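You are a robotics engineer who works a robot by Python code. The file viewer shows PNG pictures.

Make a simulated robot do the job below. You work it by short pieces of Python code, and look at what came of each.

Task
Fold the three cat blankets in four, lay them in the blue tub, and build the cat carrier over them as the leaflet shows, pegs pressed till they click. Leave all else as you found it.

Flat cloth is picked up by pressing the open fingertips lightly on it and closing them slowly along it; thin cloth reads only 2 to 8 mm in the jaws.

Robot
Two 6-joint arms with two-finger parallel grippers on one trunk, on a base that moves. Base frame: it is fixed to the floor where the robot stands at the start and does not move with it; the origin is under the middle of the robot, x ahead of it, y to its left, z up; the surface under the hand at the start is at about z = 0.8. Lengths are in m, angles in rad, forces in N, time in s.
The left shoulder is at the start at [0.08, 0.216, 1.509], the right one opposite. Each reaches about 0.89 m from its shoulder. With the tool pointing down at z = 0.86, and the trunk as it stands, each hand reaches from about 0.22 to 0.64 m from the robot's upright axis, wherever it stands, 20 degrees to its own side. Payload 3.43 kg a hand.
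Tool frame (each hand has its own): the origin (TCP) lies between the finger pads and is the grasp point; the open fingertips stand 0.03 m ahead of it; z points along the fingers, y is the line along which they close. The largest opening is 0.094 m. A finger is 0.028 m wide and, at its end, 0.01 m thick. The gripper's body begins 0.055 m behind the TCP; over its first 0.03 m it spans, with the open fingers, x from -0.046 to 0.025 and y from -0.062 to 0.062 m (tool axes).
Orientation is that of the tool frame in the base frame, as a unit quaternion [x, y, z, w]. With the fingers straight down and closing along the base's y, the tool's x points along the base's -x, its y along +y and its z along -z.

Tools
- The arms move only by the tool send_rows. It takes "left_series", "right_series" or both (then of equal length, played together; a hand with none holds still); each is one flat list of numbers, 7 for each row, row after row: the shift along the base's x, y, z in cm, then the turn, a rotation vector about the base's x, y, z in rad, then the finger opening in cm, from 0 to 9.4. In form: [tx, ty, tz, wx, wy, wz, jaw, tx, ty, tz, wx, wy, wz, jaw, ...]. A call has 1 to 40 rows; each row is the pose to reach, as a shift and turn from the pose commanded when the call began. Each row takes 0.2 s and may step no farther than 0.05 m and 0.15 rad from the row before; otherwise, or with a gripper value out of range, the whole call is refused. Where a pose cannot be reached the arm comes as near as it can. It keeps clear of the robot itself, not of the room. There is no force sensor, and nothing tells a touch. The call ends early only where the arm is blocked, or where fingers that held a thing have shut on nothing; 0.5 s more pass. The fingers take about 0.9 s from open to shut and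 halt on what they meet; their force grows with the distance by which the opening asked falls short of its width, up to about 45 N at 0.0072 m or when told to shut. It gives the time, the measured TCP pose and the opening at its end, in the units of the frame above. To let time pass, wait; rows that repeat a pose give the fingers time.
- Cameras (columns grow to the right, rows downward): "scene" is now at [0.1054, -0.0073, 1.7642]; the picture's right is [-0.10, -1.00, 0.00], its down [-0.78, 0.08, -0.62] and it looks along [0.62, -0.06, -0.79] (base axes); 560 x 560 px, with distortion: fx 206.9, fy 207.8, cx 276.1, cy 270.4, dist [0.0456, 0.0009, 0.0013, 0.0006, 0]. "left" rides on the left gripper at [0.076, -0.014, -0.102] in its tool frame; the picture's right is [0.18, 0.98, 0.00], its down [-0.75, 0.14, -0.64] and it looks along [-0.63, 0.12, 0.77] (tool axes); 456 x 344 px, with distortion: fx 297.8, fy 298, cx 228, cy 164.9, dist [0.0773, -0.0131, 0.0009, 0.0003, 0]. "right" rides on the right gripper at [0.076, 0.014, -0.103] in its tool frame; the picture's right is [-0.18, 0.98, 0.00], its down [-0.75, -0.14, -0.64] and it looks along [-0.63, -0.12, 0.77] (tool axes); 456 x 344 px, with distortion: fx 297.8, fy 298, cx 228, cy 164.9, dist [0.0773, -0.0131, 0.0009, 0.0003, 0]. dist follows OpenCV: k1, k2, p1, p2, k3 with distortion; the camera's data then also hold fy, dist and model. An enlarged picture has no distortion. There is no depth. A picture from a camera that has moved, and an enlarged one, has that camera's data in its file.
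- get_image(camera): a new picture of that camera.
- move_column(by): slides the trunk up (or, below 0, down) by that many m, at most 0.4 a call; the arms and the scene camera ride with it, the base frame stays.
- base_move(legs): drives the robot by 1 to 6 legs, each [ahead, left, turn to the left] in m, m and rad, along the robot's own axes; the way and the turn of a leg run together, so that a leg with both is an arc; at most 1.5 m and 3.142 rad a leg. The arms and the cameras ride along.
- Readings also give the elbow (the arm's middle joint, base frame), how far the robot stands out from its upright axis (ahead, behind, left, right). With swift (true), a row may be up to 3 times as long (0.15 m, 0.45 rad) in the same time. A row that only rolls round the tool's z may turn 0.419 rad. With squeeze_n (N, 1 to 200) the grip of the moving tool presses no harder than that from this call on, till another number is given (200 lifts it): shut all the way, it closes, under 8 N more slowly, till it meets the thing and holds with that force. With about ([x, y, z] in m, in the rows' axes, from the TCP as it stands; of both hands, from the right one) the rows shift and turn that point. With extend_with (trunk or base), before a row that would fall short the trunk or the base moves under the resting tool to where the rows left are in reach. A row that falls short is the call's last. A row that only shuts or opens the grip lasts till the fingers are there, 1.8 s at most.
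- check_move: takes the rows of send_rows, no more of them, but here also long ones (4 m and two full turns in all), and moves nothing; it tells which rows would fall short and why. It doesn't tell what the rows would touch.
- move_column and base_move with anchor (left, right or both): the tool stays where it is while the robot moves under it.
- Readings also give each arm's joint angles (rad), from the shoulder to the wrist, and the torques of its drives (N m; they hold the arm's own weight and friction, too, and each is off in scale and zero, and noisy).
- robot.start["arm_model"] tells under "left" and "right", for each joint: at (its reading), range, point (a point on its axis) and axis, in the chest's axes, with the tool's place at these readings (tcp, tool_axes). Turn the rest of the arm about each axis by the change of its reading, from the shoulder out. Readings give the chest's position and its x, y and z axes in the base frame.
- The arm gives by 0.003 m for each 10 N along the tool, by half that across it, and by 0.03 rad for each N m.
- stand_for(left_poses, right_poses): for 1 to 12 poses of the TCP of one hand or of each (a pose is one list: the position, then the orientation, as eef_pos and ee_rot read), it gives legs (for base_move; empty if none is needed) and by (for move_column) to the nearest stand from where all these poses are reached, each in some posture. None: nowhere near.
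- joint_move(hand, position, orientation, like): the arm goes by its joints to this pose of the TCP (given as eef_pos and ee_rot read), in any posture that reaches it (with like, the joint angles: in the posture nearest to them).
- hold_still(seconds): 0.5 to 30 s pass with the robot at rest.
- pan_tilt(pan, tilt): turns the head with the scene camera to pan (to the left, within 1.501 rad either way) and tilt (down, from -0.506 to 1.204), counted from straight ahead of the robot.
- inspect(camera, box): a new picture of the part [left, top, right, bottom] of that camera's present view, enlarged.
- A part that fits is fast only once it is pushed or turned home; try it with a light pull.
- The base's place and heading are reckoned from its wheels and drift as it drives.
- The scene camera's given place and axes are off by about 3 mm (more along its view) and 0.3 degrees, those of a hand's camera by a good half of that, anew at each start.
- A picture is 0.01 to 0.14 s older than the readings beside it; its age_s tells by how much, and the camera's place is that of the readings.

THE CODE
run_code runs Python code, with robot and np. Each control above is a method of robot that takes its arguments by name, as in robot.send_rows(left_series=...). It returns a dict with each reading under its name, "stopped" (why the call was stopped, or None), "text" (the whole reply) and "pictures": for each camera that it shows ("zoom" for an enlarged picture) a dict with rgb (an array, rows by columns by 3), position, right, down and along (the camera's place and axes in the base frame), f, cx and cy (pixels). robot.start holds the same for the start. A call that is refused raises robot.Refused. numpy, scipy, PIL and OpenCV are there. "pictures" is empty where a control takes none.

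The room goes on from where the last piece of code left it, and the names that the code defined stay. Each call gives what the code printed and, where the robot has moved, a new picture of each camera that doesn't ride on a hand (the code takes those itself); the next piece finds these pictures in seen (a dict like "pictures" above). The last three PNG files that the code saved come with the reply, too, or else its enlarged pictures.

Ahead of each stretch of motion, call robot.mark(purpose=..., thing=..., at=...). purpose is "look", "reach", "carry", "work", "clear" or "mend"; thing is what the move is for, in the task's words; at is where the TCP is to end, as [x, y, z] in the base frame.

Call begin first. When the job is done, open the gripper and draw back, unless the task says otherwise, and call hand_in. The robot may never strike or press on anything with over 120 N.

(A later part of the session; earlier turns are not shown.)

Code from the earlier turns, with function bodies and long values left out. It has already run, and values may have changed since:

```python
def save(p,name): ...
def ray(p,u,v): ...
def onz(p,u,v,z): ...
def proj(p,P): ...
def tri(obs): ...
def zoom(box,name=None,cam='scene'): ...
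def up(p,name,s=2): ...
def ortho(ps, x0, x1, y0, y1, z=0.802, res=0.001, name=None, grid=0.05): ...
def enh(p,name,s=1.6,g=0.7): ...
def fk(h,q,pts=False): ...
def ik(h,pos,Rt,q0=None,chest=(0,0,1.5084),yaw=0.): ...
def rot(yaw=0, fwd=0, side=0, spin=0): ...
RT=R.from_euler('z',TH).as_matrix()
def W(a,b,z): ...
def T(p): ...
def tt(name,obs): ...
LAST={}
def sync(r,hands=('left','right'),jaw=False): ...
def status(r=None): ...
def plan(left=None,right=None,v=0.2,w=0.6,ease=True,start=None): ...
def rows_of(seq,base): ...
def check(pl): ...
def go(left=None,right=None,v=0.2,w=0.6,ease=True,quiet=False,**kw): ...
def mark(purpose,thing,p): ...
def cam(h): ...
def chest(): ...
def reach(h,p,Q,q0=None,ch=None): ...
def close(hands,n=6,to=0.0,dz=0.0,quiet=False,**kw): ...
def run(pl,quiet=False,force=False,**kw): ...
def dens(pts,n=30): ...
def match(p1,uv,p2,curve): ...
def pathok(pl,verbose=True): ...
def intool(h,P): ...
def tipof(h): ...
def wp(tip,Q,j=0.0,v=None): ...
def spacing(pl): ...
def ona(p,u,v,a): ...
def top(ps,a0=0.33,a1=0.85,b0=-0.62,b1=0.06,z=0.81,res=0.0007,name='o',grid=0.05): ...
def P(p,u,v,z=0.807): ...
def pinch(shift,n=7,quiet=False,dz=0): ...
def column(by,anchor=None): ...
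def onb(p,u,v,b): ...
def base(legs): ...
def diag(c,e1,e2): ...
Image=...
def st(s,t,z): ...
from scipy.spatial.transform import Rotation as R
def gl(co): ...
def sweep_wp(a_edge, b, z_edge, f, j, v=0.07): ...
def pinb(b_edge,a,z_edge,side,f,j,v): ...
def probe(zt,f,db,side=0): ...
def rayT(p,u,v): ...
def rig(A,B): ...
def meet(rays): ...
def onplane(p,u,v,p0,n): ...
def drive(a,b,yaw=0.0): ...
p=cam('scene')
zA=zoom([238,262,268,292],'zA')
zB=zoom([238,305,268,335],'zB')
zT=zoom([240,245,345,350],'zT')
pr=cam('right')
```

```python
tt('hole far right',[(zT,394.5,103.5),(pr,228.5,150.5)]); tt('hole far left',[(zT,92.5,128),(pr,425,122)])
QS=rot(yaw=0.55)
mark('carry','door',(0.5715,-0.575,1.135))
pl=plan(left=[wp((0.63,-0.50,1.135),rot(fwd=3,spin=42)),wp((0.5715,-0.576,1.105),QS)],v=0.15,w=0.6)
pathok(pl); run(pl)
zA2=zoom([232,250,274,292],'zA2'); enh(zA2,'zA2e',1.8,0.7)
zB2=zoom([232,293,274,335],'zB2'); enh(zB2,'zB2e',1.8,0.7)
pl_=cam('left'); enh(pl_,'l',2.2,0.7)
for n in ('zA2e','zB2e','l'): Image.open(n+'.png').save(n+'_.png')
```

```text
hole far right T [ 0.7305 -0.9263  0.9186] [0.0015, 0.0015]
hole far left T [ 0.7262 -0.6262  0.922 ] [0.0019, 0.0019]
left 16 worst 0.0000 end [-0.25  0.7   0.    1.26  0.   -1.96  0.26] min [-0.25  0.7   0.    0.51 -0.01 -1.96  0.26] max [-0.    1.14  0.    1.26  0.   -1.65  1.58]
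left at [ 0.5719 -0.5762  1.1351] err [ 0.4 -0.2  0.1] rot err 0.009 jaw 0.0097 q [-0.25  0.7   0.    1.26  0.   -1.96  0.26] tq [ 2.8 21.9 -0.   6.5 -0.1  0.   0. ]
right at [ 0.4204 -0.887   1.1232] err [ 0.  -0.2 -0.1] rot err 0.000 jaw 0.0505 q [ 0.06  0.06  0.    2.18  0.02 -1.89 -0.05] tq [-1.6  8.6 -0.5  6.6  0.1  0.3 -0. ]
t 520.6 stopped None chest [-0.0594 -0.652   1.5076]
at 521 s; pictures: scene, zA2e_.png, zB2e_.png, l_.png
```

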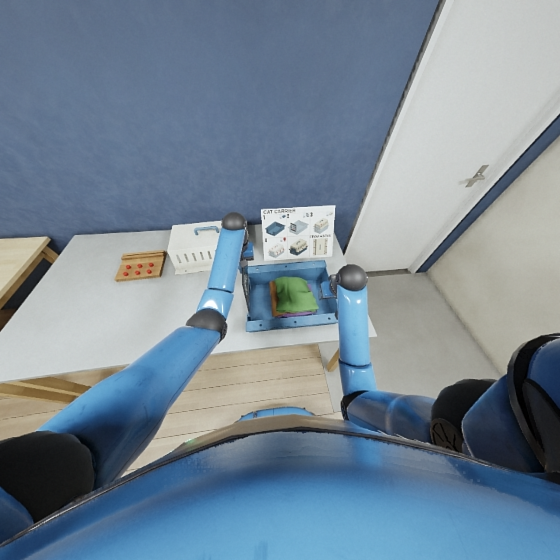

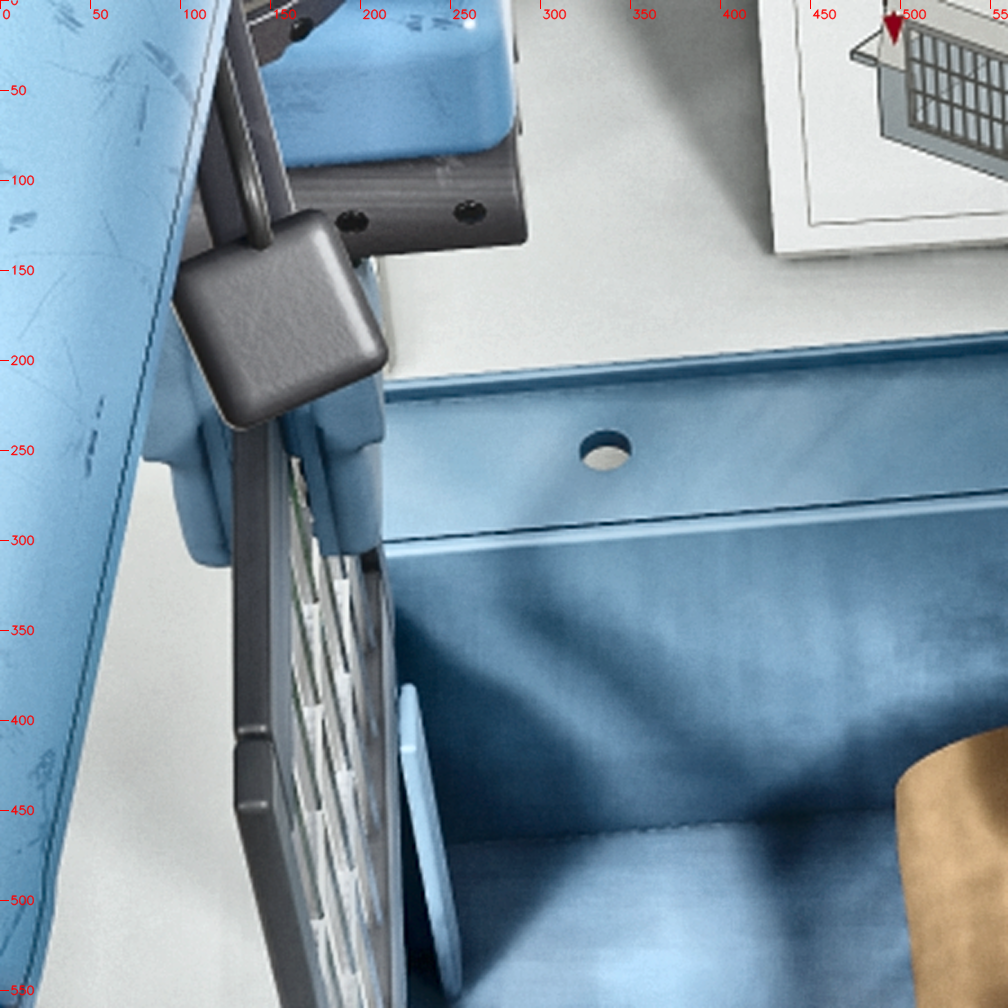

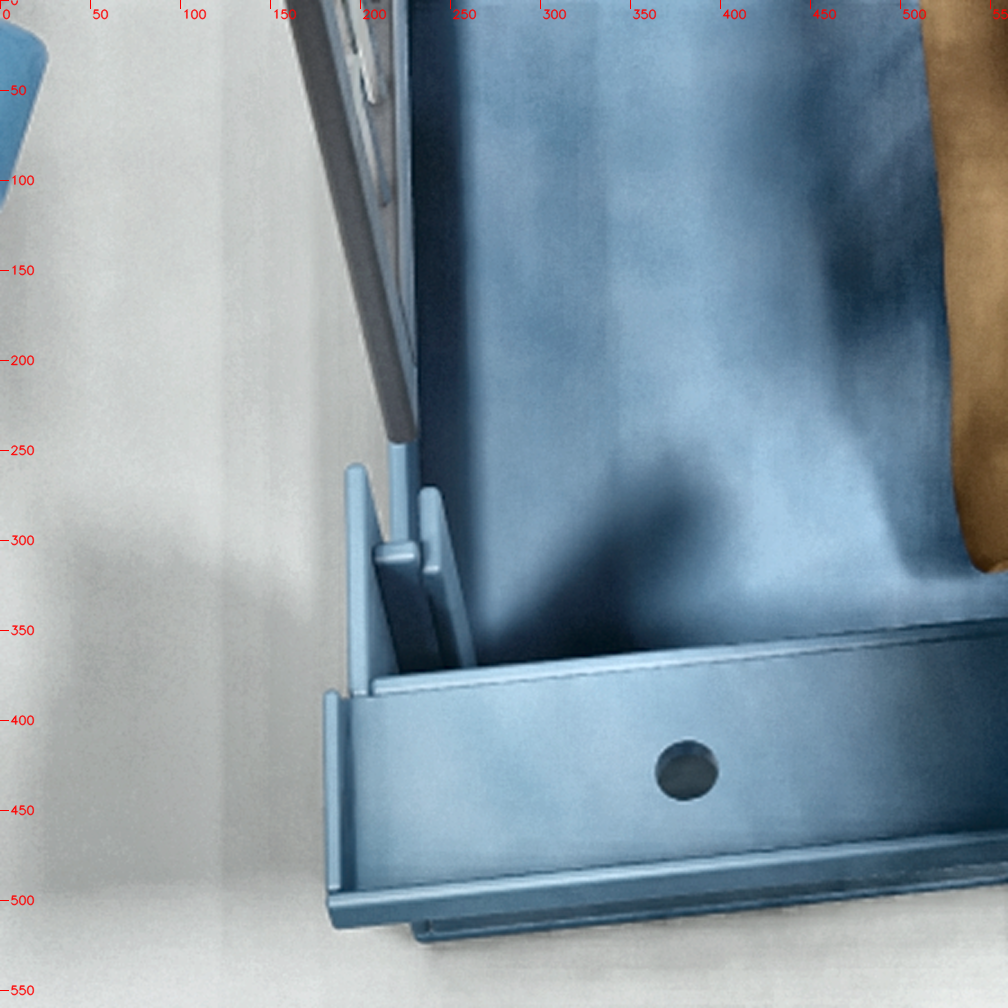

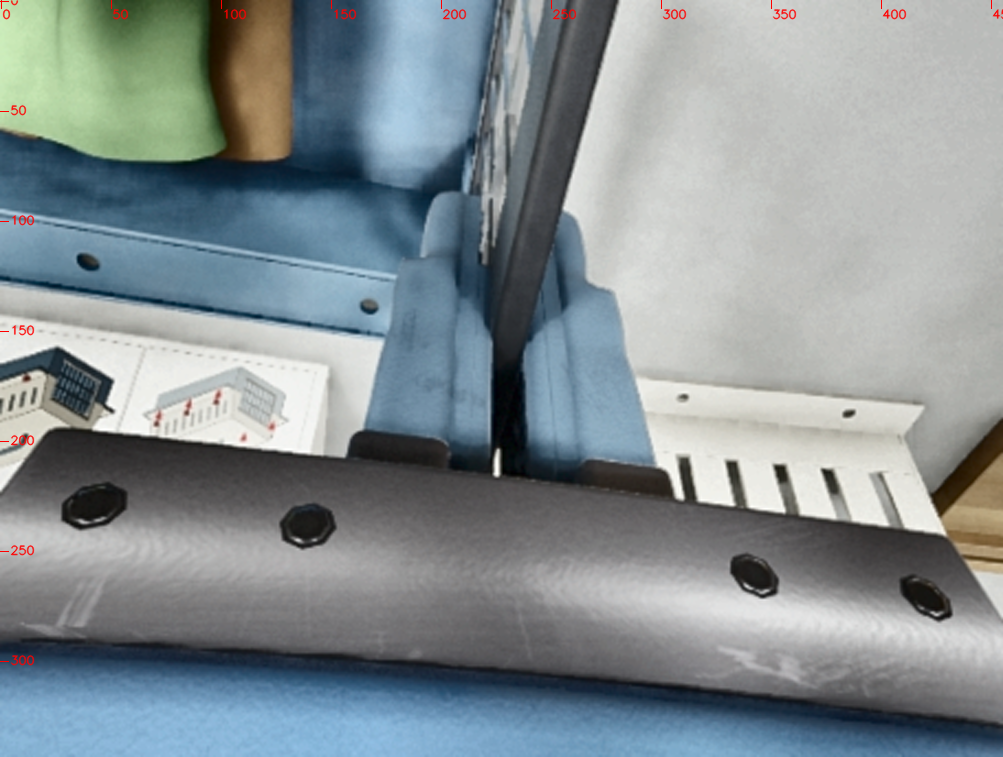

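```python
zb_=1.1351-0.191
print('near bottom',P(zB2,215,246,zb_),P(zB2,231,245,zb_))
print('near top',P(zA2,132,448,1.150),P(zA2,151,447,1.150))
print('right bottom edge',P(zA2,221,400,zb_),P(zA2,226,540,zb_),P(zB2,227,20,zb_),P(zB2,231,200,zb_))
print('slot near',P(zB2,208,302,0.912),P(zB2,233,301,0.912),'wall',P(zB2,204,260,0.922),'rib',P(zB2,233,273,0.912))
print('far rib',P(zA2,222,416,0.912))
tt('hole L',[(zA2,336,250),(pl_,167,138.5)]); tt('hole M',[(zT,245,115.5),(pl_,40,118.5)])
Qm=R.from_quat(LAST['r']['left_ee_rot']).as_matrix(); print(np.round(RT.T@Qm if False else Qm,4)); print(np.round(np.array([T(Qm[:,i]) for i in range(3)]).T,4)); print(np.round(QS,4))
zA3=zoom([241,266,257,282],'zA3'); enh(zA3,'zA3e',1.6,0.6)
```

```text
near bottom [ 0.4735 -0.5774  0.9441] [ 0.4734 -0.5826  0.9441]
near top [ 0.4774 -0.5768  1.15  ] [ 0.4772 -0.5819  1.15  ]
right bottom edge [ 0.6405 -0.5812  0.9441] [ 0.58   -0.5822  0.9441] [ 0.5594 -0.5825  0.9441] [ 0.4898 -0.5828  0.9441]
slot near [ 0.4698 -0.5716  0.912 ] [ 0.4694 -0.5799  0.912 ] wall [ 0.4802 -0.5714  0.922 ] rib [ 0.4796 -0.5801  0.912 ]
far rib [ 0.6564 -0.5784  0.912 ]
hole L T [ 0.7196 -0.6252  0.9288] [0.0007, 0.0007]
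hole M T [ 0.7257 -0.7746  0.9225] [0.0002, 0.0002]
[[-0.9918  0.1277 -0.0082]
 [ 0.1277  0.9918 -0.0035]
 [ 0.0077 -0.0045 -1.    ]]
[[-0.9999 -0.0089 -0.0077]
 [-0.0089  0.9999 -0.0046]
 [ 0.0077 -0.0045 -1.    ]]
[[-1.     -0.0096  0.    ]
 [-0.0096  1.      0.    ]
 [ 0.      0.     -1.    ]]
at 521 s; pictures: zA3.png, zA3e.png
```

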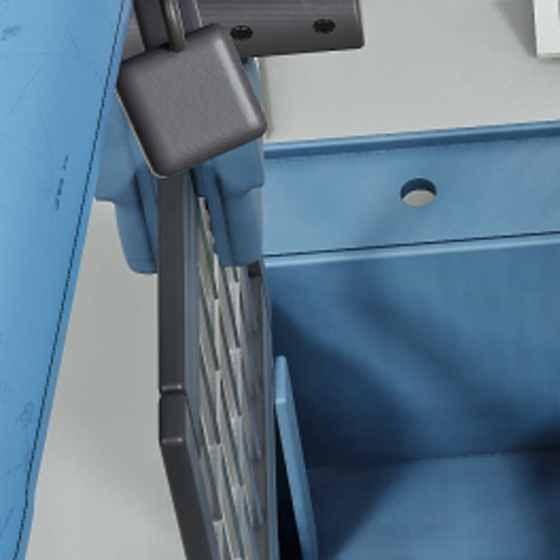

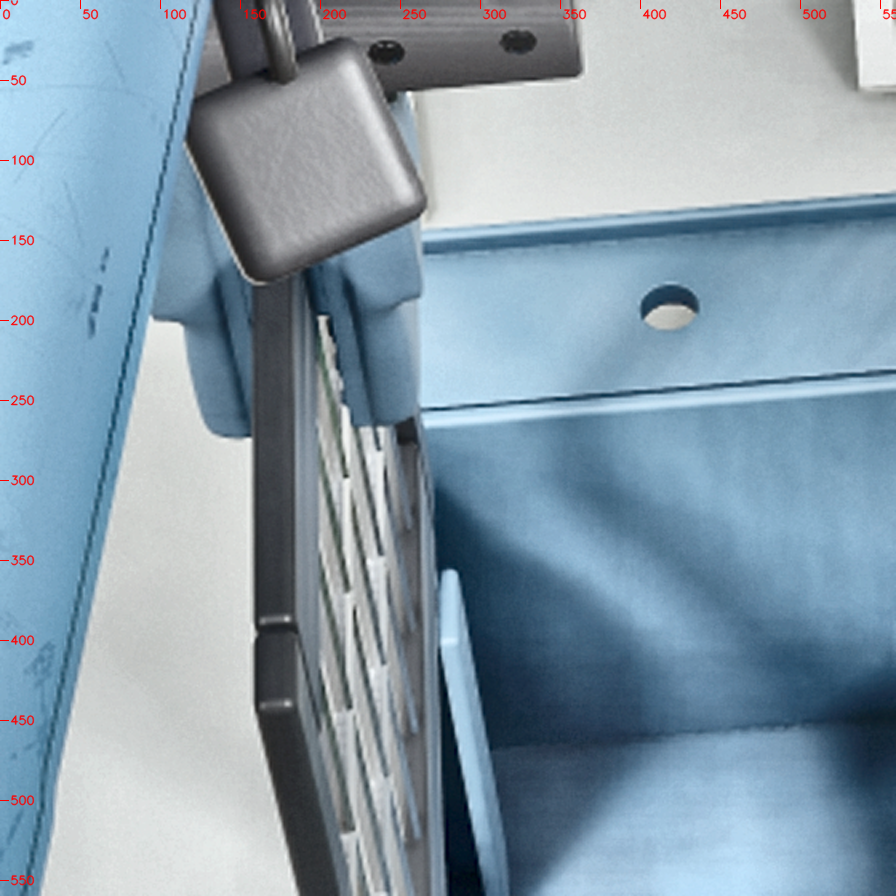

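```python
QS=rot(yaw=0.58,fwd=0.44,side=0.26)
def tcpwp(p,Q,j=0.0,v=None): return wp(np.array(p)+0.03*Q[:,2],Q,j,v)
DT=np.array([0.5685,-0.5728,1.118])
pl=plan(left=[tcpwp(DT,QS,0,0.03)],v=0.05)
run(pl)
def doorlook():
    global zA2,zB2
    zA2=zoom([232,250,274,292],'zA2'); enh(zA2,'zA2e',1.8,0.7)
    zB2=zoom([232,293,274,335],'zB2'); enh(zB2,'zB2e',1.8,0.7)
    for n in ('zA2e','zB2e'): Image.open(n+'.png').save(n+'_.png')
    Qm=R.from_quat(LAST['r']['left_ee_rot']).as_matrix(); print(np.round(np.array([T(Qm[:,i]) for i in range(3)]).T,4))
doorlook()
```

```text
left at [ 0.5688 -0.5729  1.1186] err [ 0.3 -0.1  0.6] rot err 0.006 jaw 0.0097 q [-0.25  0.67  0.    1.26 -0.   -1.93  0.26] tq [ 2.7 20.9 -0.2  6.8 -0.   0.1  0. ]
right at [ 0.4204 -0.8868  1.1233] err [0. 0. 0.] rot err 0.000 jaw 0.0505 q [ 0.06  0.06  0.    2.18  0.02 -1.89 -0.05] tq [-0.9  8.6 -1.   6.5  0.1  0.4 -0. ]
t 521.8 stopped None chest [-0.0594 -0.6518  1.5076]
[[-1.     -0.0089  0.0017]
 [-0.0089  1.      0.0041]
 [-0.0017  0.0041 -1.    ]]
at 522 s; pictures: scene, zB2e.png, zA2e_.png, zB2e_.png
```

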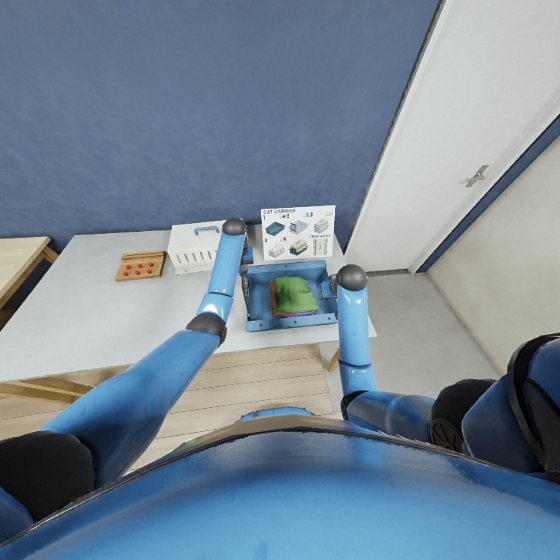

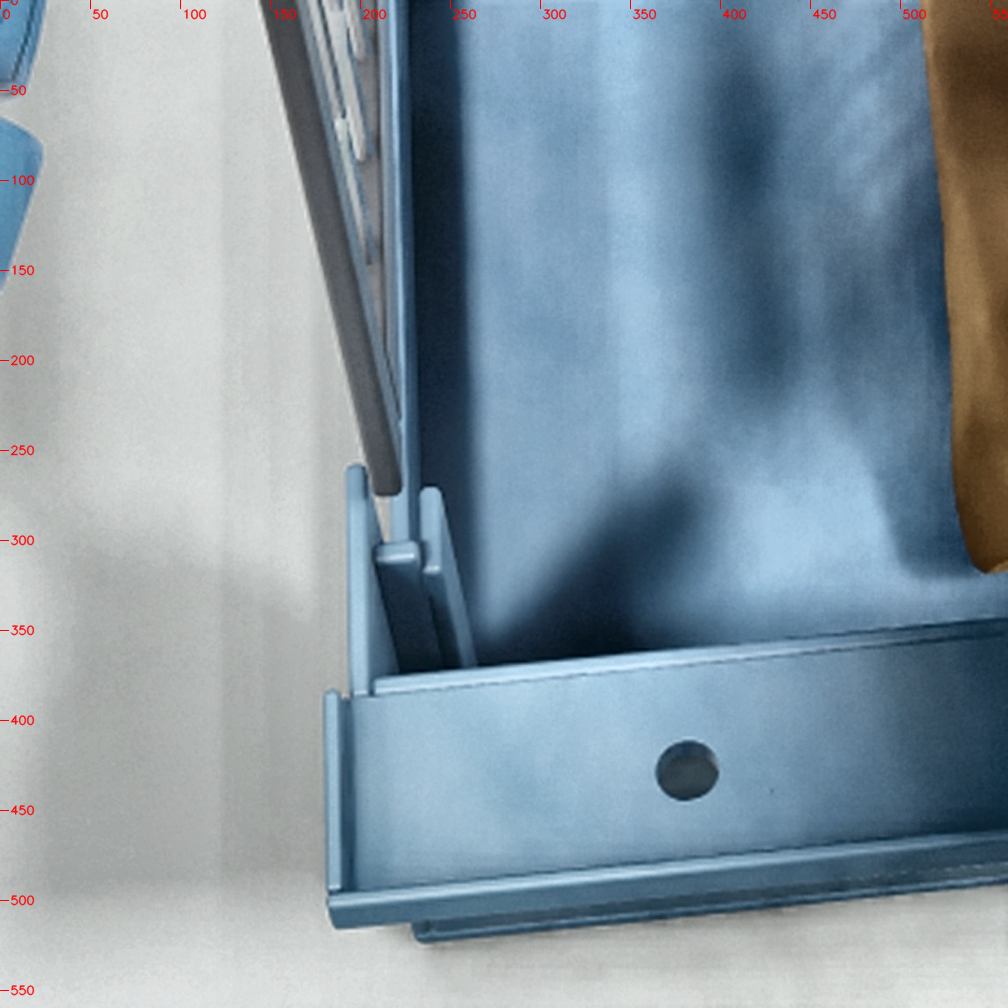

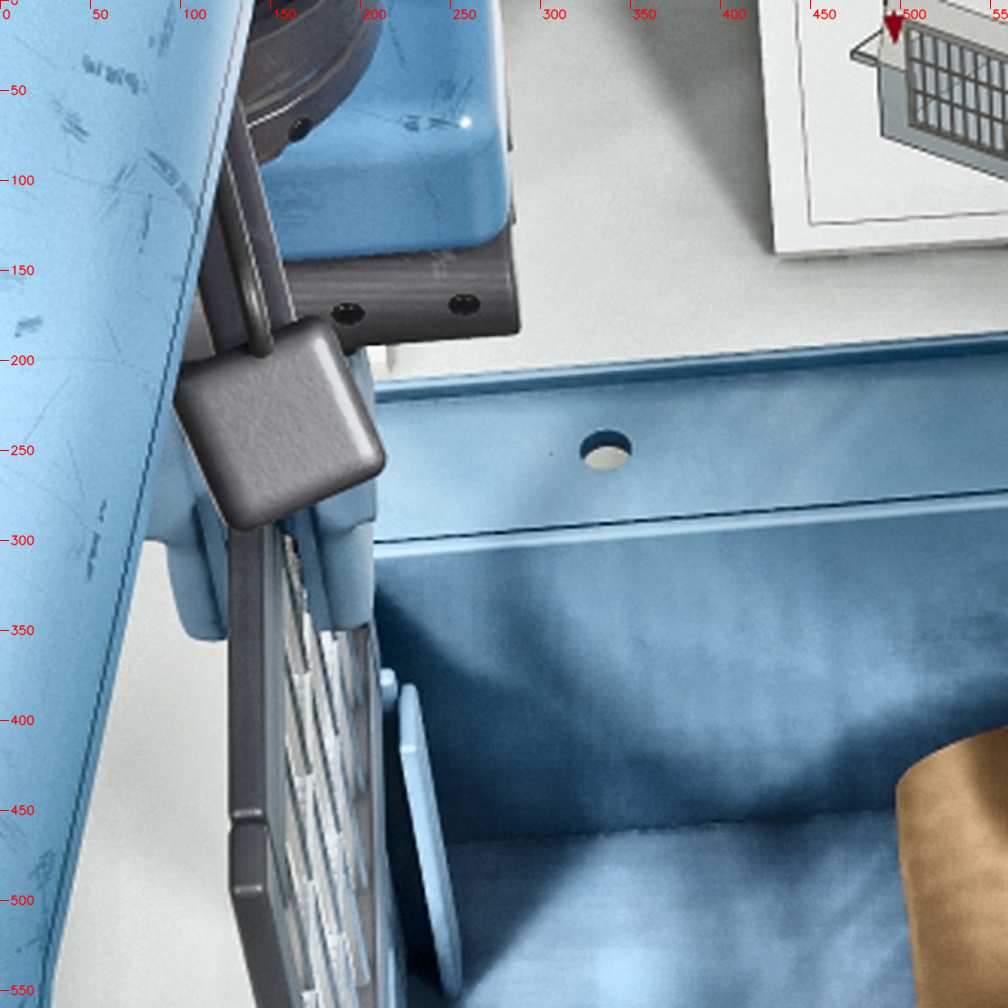

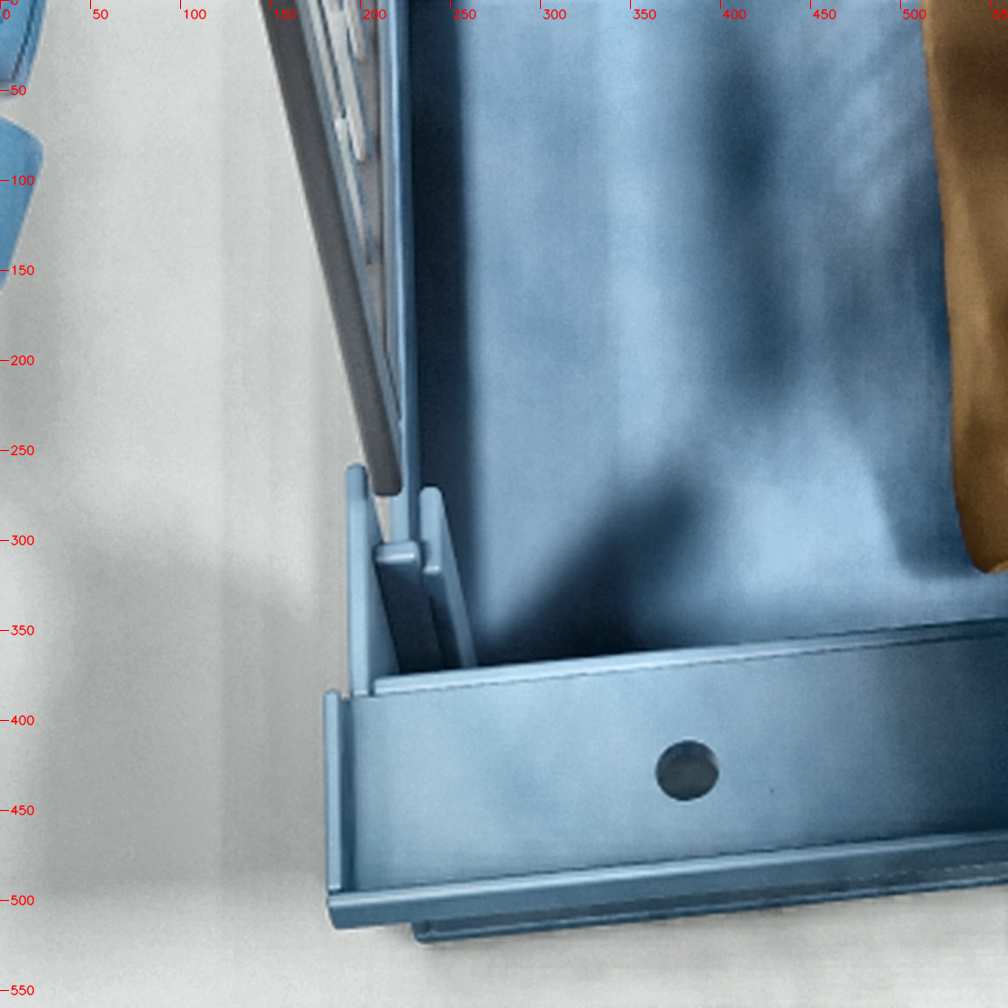

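```python
zb_=1.1186-0.191
print('near bottom',P(zB2,206,275,zb_),P(zB2,223,274,zb_),'far right edge',P(zA2,212,395,zb_))
DT=np.array([0.5686,-0.5731,1.094])
QS=rot(yaw=0.58,fwd=0.35,side=0.1)
pl=plan(left=[tcpwp(DT,QS,0,0.02)],v=0.05)
run(pl)
doorlook()
```

```text
near bottom [ 0.4718 -0.5725  0.9276] [ 0.4716 -0.5781  0.9276] far right edge [ 0.6551 -0.5763  0.9276]
left at [ 0.5685 -0.5734  1.0941] err [-0.1 -0.3  0.1] rot err 0.005 jaw 0.0097 q [-0.25  0.66  0.    1.21 -0.   -1.86  0.26] tq [ 2.6 20.7 -0.   7.2 -0.1  0.1  0. ]
right at [ 0.4205 -0.8869  1.1232] err [ 0.1 -0.1 -0.1] rot err 0.000 jaw 0.0505 q [ 0.06  0.06  0.    2.18  0.02 -1.89 -0.05] tq [-1.2  8.6 -1.   6.6  0.   0.4 -0.1]
t 523.9 stopped None chest [-0.0592 -0.6519  1.5076]
[[-0.9999 -0.0109  0.0017]
 [-0.0109  0.9999  0.0041]
 [-0.0017  0.0041 -1.    ]]
at 524 s; pictures: scene, zB2e.png, zA2e_.png, zB2e_.png
```

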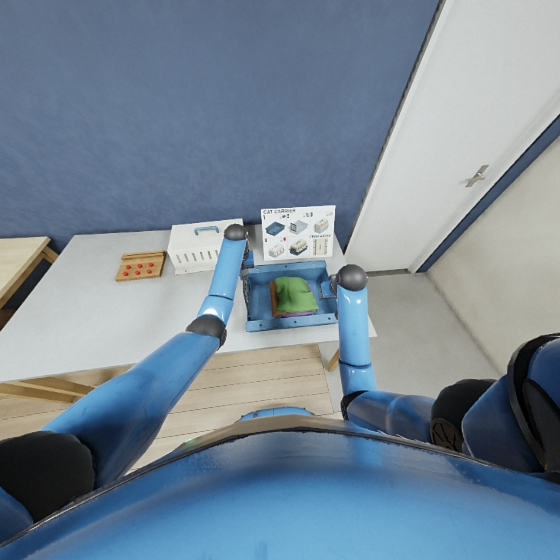

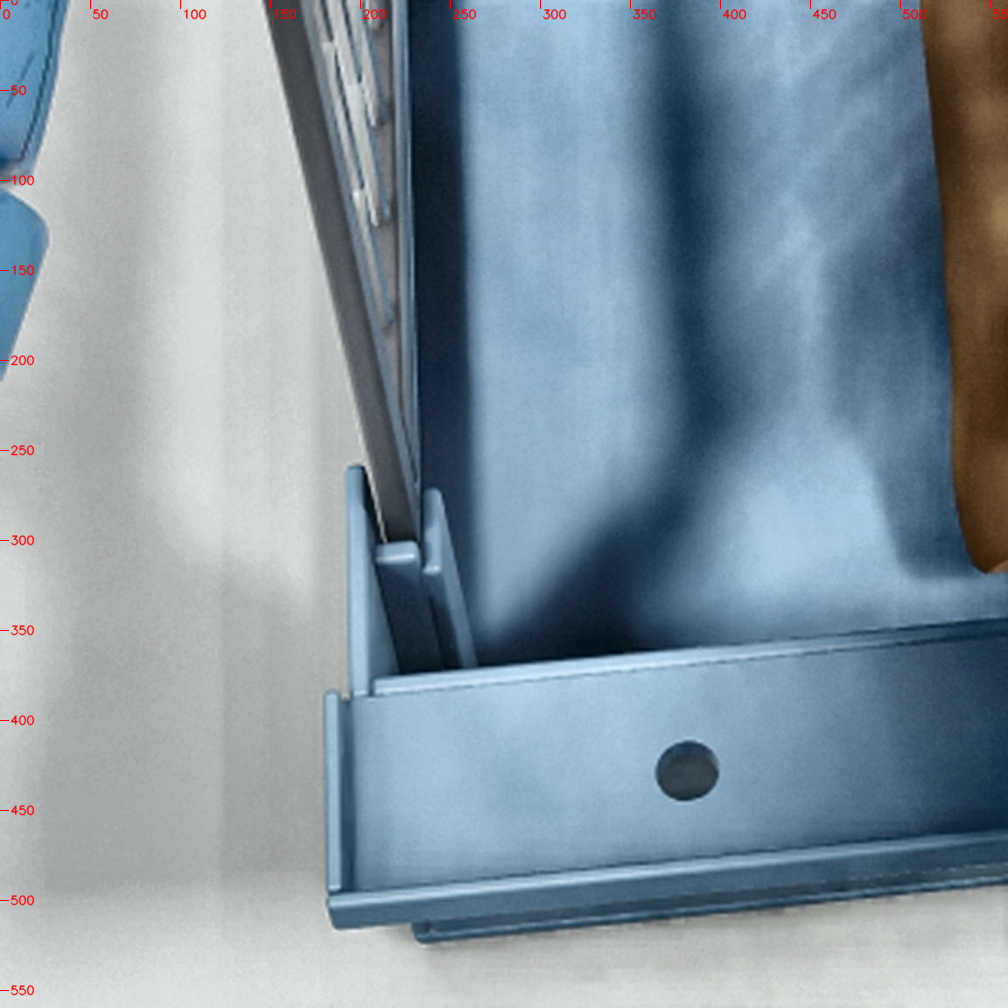

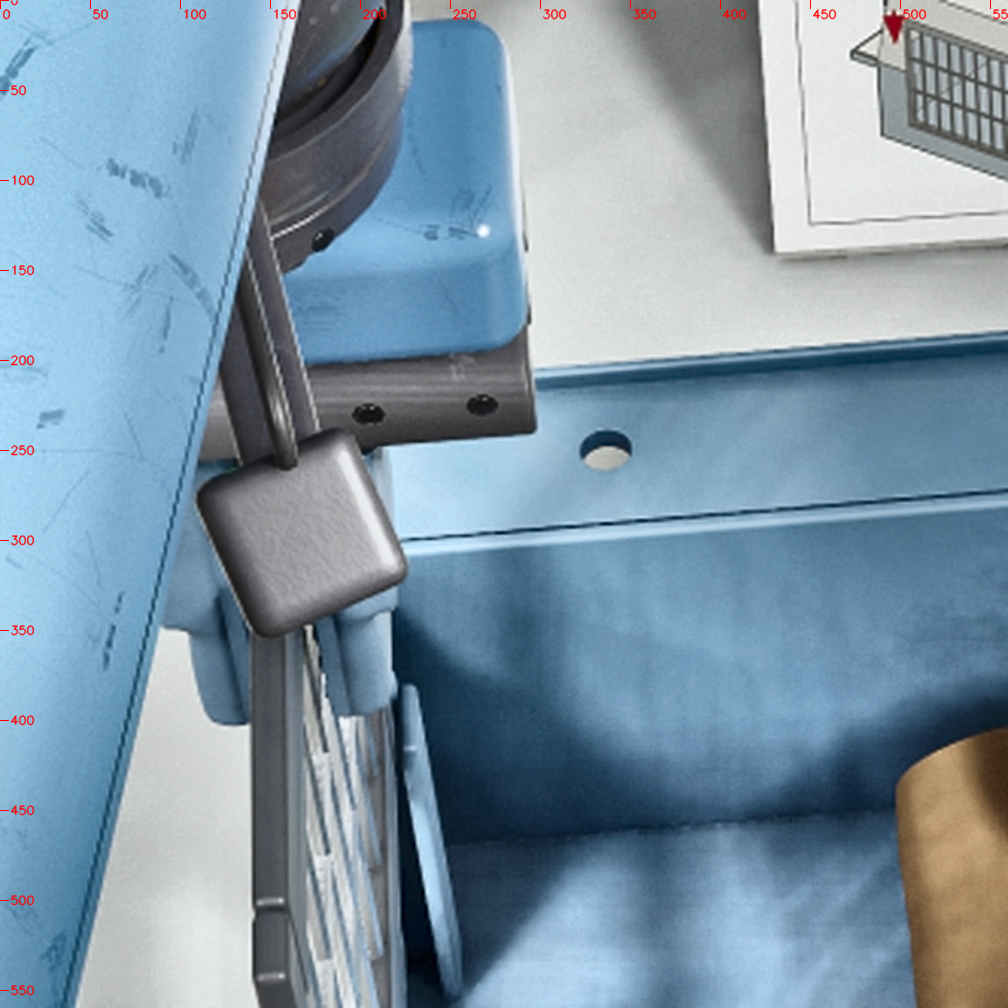

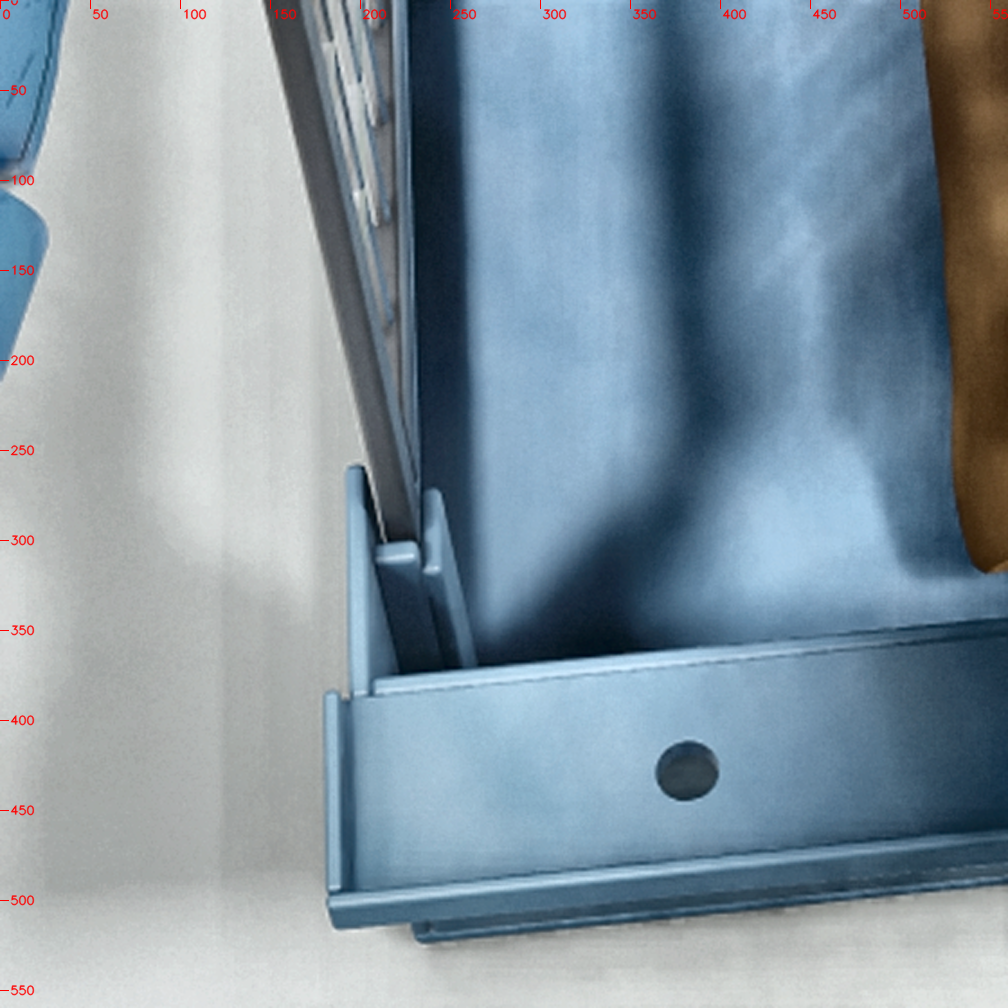

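```python
print('rib foot',ona(zA,243,527,0.6565))
mark('work','door',(0.5686,-0.573,0.998))
pl=plan(left=[tcpwp([0.5688,-0.5729,1.012],QS,0,0.06),tcpwp([0.5688,-0.5729,1.001],QS,0,0.02)],v=0.06)
pathok(pl); run(pl)
doorlook()
```

```text
rib foot [ 0.6565 -0.5796  0.8131]
left 12 worst 0.0000 end [-0.25  0.64  0.    0.94 -0.   -1.58  0.26] min [-0.25  0.63  0.    0.94 -0.   -1.85  0.26] max [-0.25  0.65  0.    1.2  -0.   -1.58  0.26]
left at [ 0.5694 -0.5732  1.0013] err [ 0.6 -0.3  0.3] rot err 0.005 jaw 0.0097 q [-0.25  0.65  0.    0.93 -0.   -1.58  0.26] tq [ 2.6 20.2  0.   6.8 -0.1  0.2  0. ]
right at [ 0.4205 -0.8869  1.1232] err [ 0.1 -0.1 -0.1] rot err 0.000 jaw 0.0505 q [ 0.06  0.06  0.    2.18  0.02 -1.89 -0.05] tq [-1.2  8.5 -0.5  6.4  0.   0.3 -0. ]
t 526.5 stopped None chest [-0.0592 -0.6519  1.5076]
[[-1.     -0.0089  0.0017]
 [-0.0089  1.      0.0041]
 [-0.0017  0.0041 -1.    ]]
at 527 s; pictures: scene, zB2e.png, zA2e_.png, zB2e_.png
```

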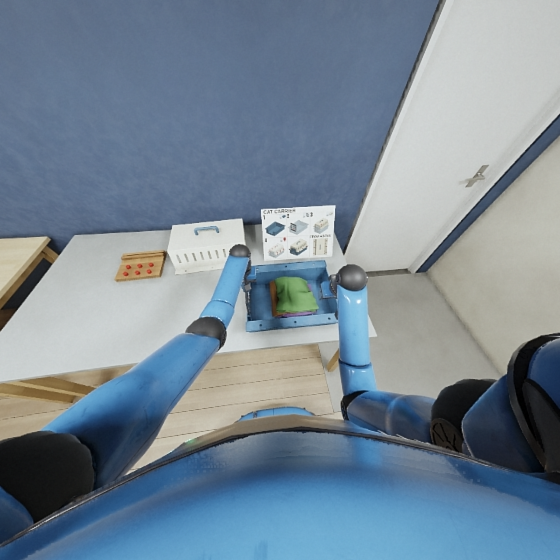

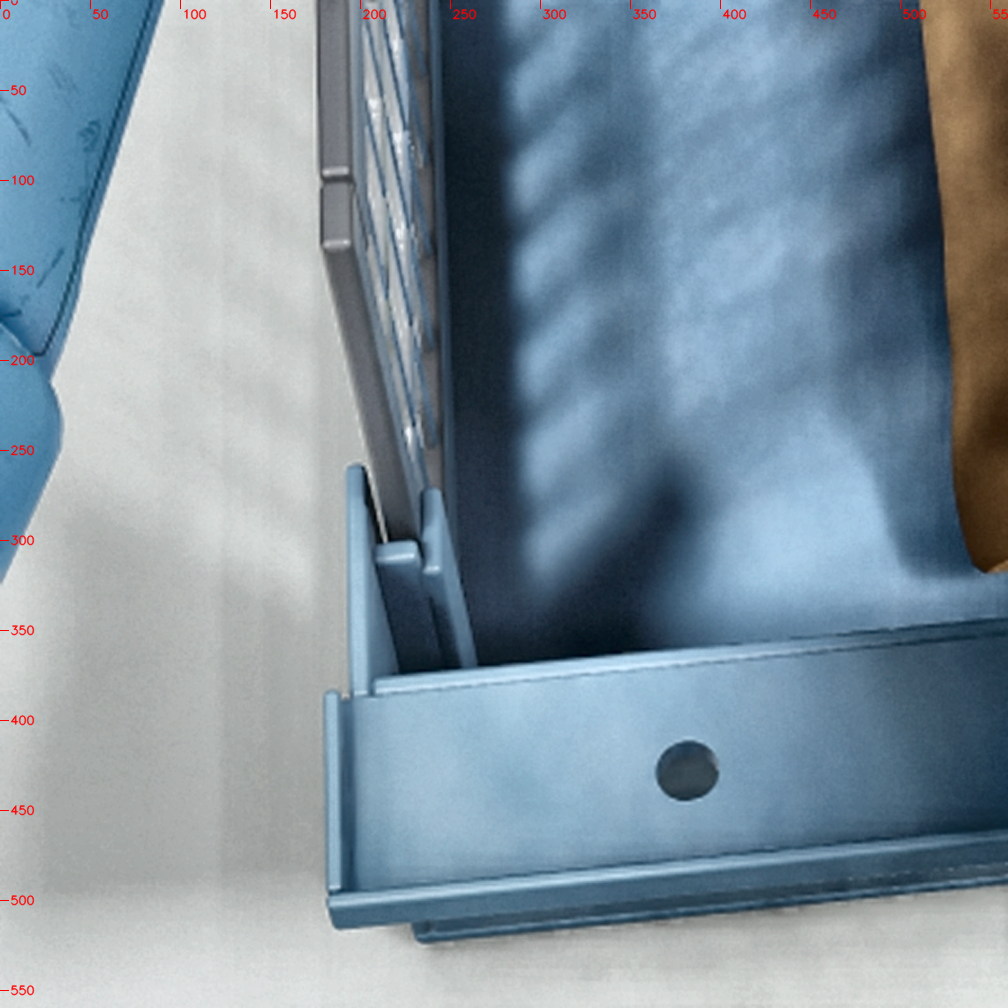

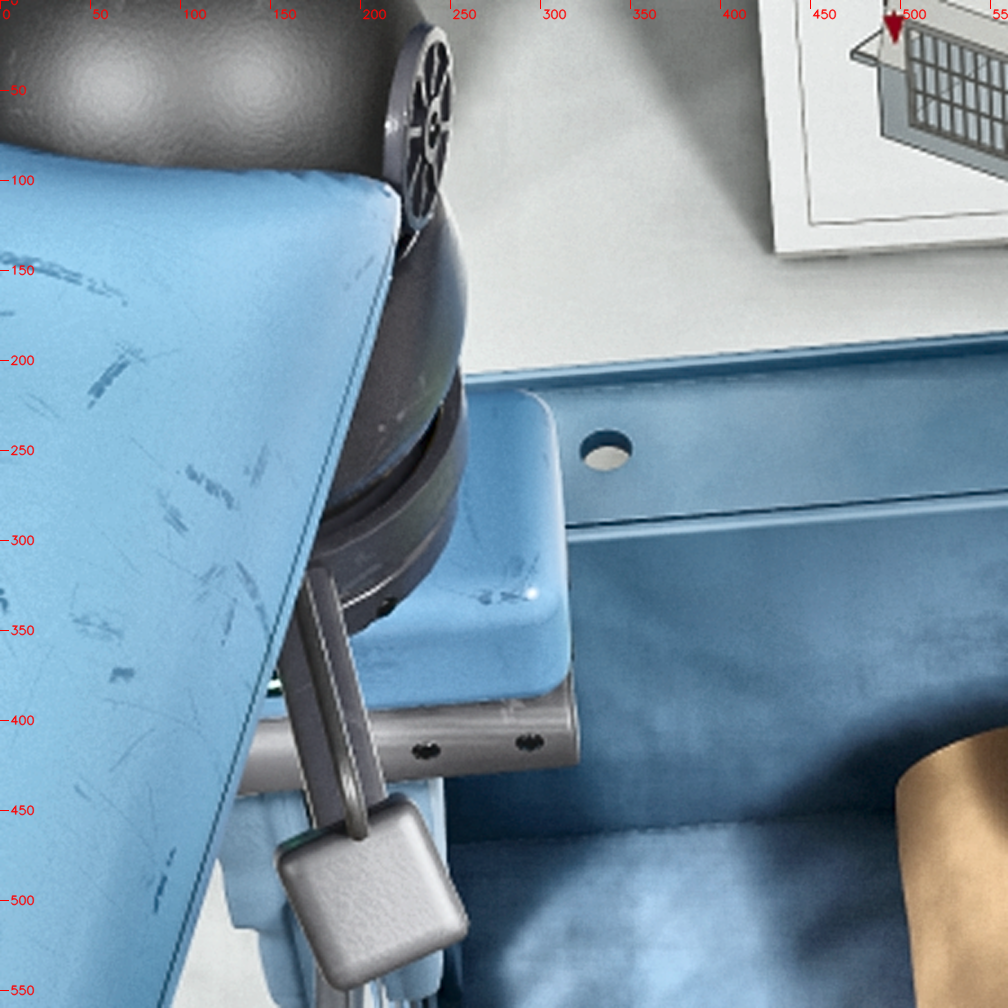

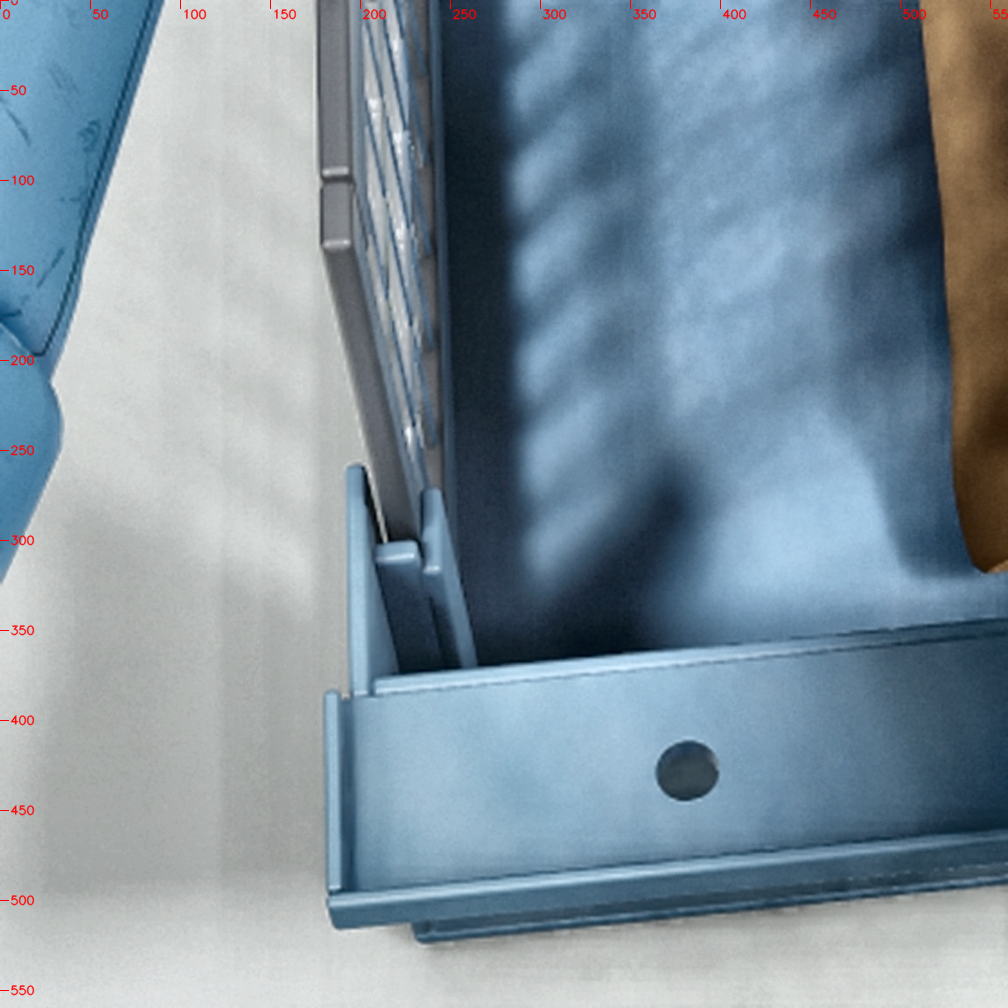

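```python
def meas(h): return T(LAST['r'][h+'_eef_pos'])
for zz in (0.9975,0.9945,0.9915):
    run(plan(left=[tcpwp([0.5688,-0.5729,zz],QS,0,0.012)],v=0.02),quiet=True)
    m=meas('left'); print(zz,m,LAST['r']['left_joint torques'],LAST['r']['left_gripper_width'])
    if m[2]-zz>0.0012: break
```

```text
0.9975 [ 0.5691 -0.5731  0.9997] [2.5, 19.04, -0.1, 5.68, -0.15, 0.49, 0.07] 0.0097
at 527 s; pictures: scene
```

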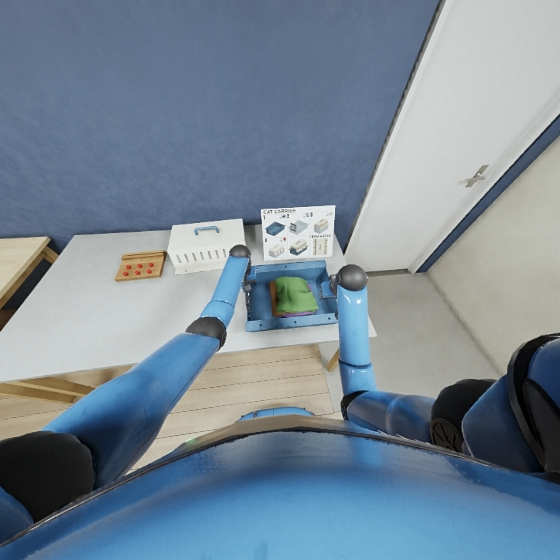

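```python
mark('clear','door',(0.575,-0.50,1.12))
pl=plan(left=[tcpwp([0.5688,-0.5729,1.0],QS,0.035,0.02),tcpwp([0.569,-0.5729,1.075],QS,0.04,0.12),wp((0.60,-0.42,1.08),rot(fwd=6,spin=30),0.06)],v=0.2)
pathok(pl); run(pl,quiet=True)
mark('reach','green cat blanket',(0.585,-0.81,0.88))
pl=plan(right=[wp((0.56,-0.83,0.98),rot(fwd=12),0.016)],v=0.2)
pathok(pl); run(pl)
zT2=zoom([240,245,345,350],'zT2'); enh(zT2,'zT2e',1.9,0.8)
pr=cam('right'); enh(pr,'r',2.2,0.9)
```

```text
left 12 worst 0.0000 end [ 0.03  0.64  0.    1.29  0.   -1.82  0.5 ] min [-0.25  0.62  0.    0.92 -0.   -1.85  0.25] max [ 0.03  0.65  0.    1.3   0.   -1.56  0.5 ]
right 7 worst 0.0000 end [-0.07  0.39  0.    1.36 -0.02 -1.55  0.07] min [-0.07  0.07  0.    1.36 -0.02 -1.88 -0.04] max [ 0.05  0.39  0.    2.15  0.02 -1.55  0.07]
left at [ 0.5967 -0.4201  1.1099] err [-0.2 -0.1  0.1] rot err 0.005 jaw 0.0589 q [ 0.03  0.64  0.    1.29  0.   -1.82  0.49] tq [ 2.8 20.  -0.1  6.4 -0.1  0.2  0. ]
right at [ 0.5531 -0.8297  1.0093] err [-0.7  0.3 -0. ] rot err 0.004 jaw 0.0173 q [-0.08  0.39  0.    1.37 -0.02 -1.55  0.08] tq [-0.4 15.5 -0.6  7.3 -0.   0.2 -0.1]
t 532.3 stopped None chest [-0.0597 -0.6519  1.5076]
at 532 s; pictures: scene, zT2.png, zT2e.png, r.png
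```

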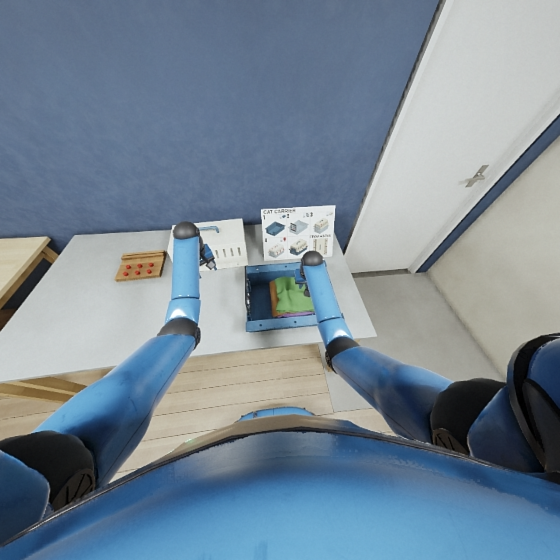

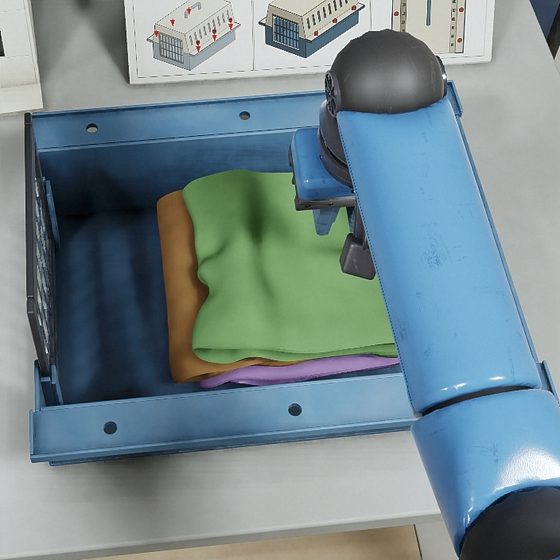

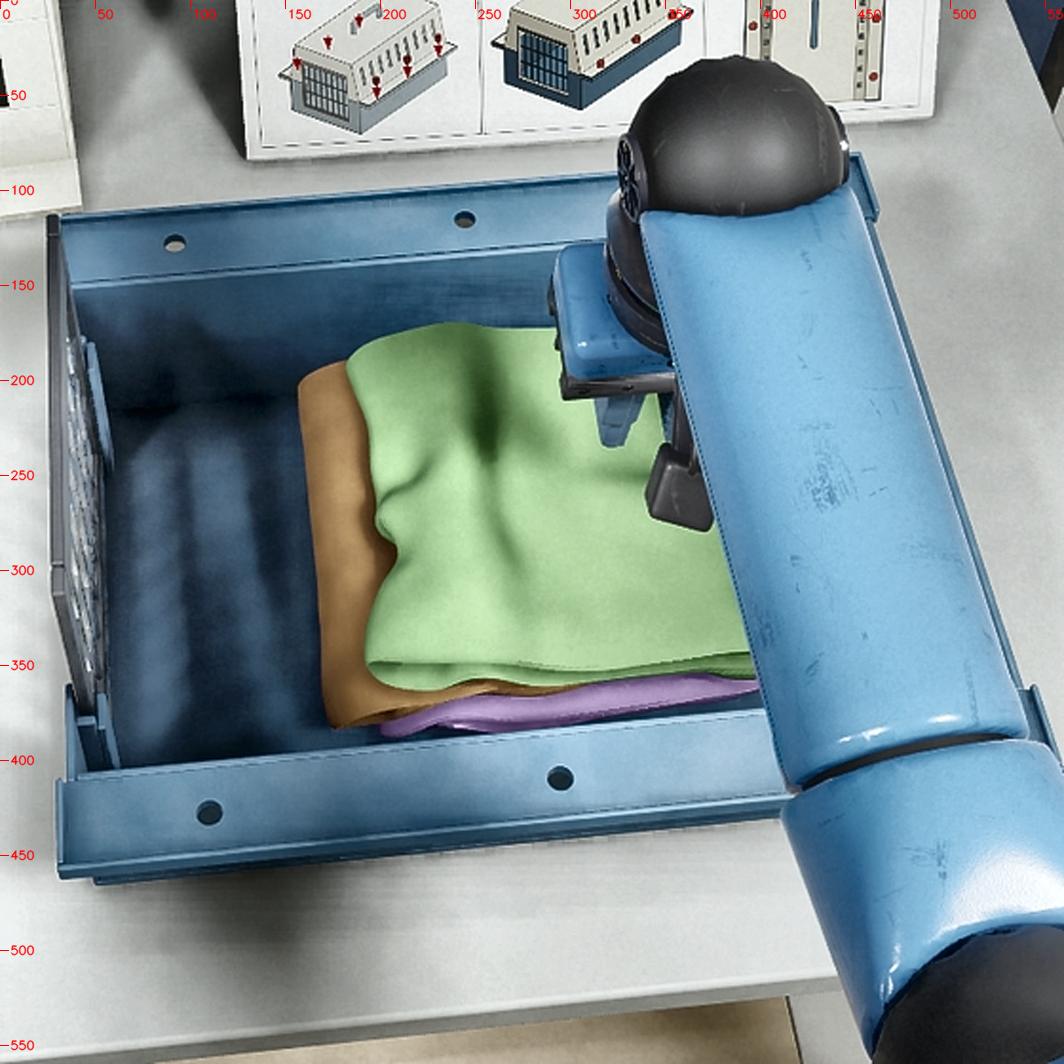

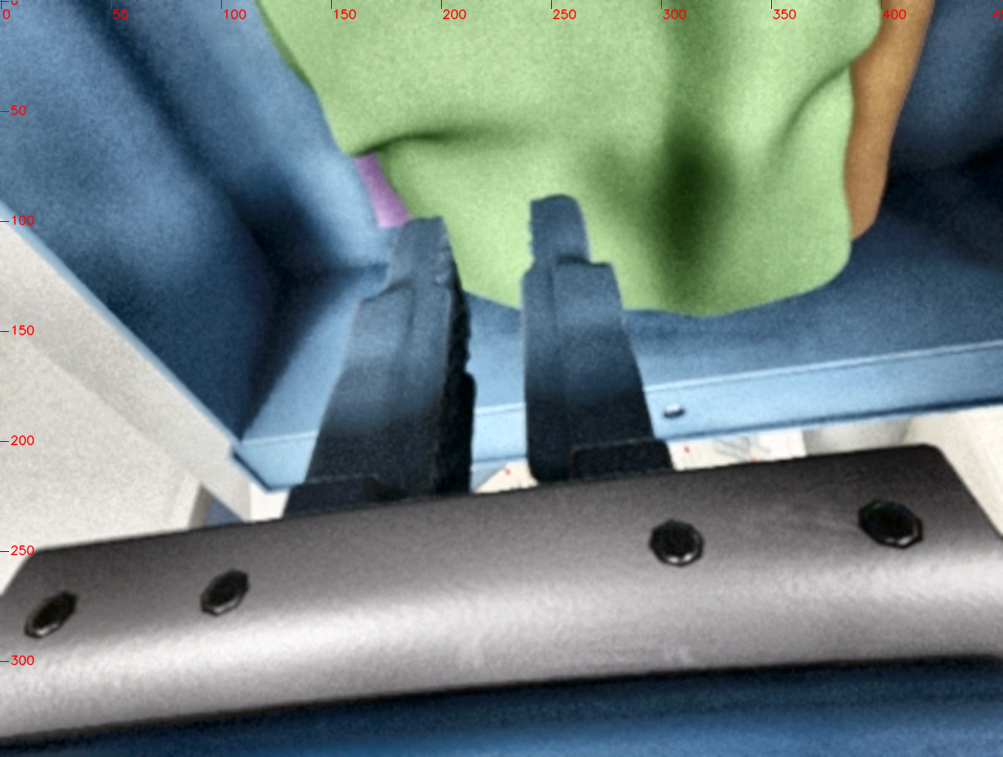

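```python
tt('crease',[(zT2,204,259),(pr,380,33)]); tt('crease2',[(zT2,224,242),(pr,352,62)]); tt('far peak',[(zT2,240,169),(pr,320,143)]); tt('shade',[(zT2,256,225),(pr,312,80)]); tt('far left',[(zT2,184,188),(pr,384,120)])
```

```text
crease T [ 0.5909 -0.7209  0.8848] [0.0018, 0.0018]
crease2 T [ 0.6016 -0.7409  0.8958] [0.0027, 0.0027]
far peak T [ 0.667  -0.7636  0.9162] [0.0014, 0.0014]
shade T [ 0.6094 -0.7711  0.903 ] [0.0003, 0.0003]
far left T [ 0.6581 -0.7094  0.907 ] [0.0026, 0.0026]
at 532 s; pictures: none, as the robot has not moved
```

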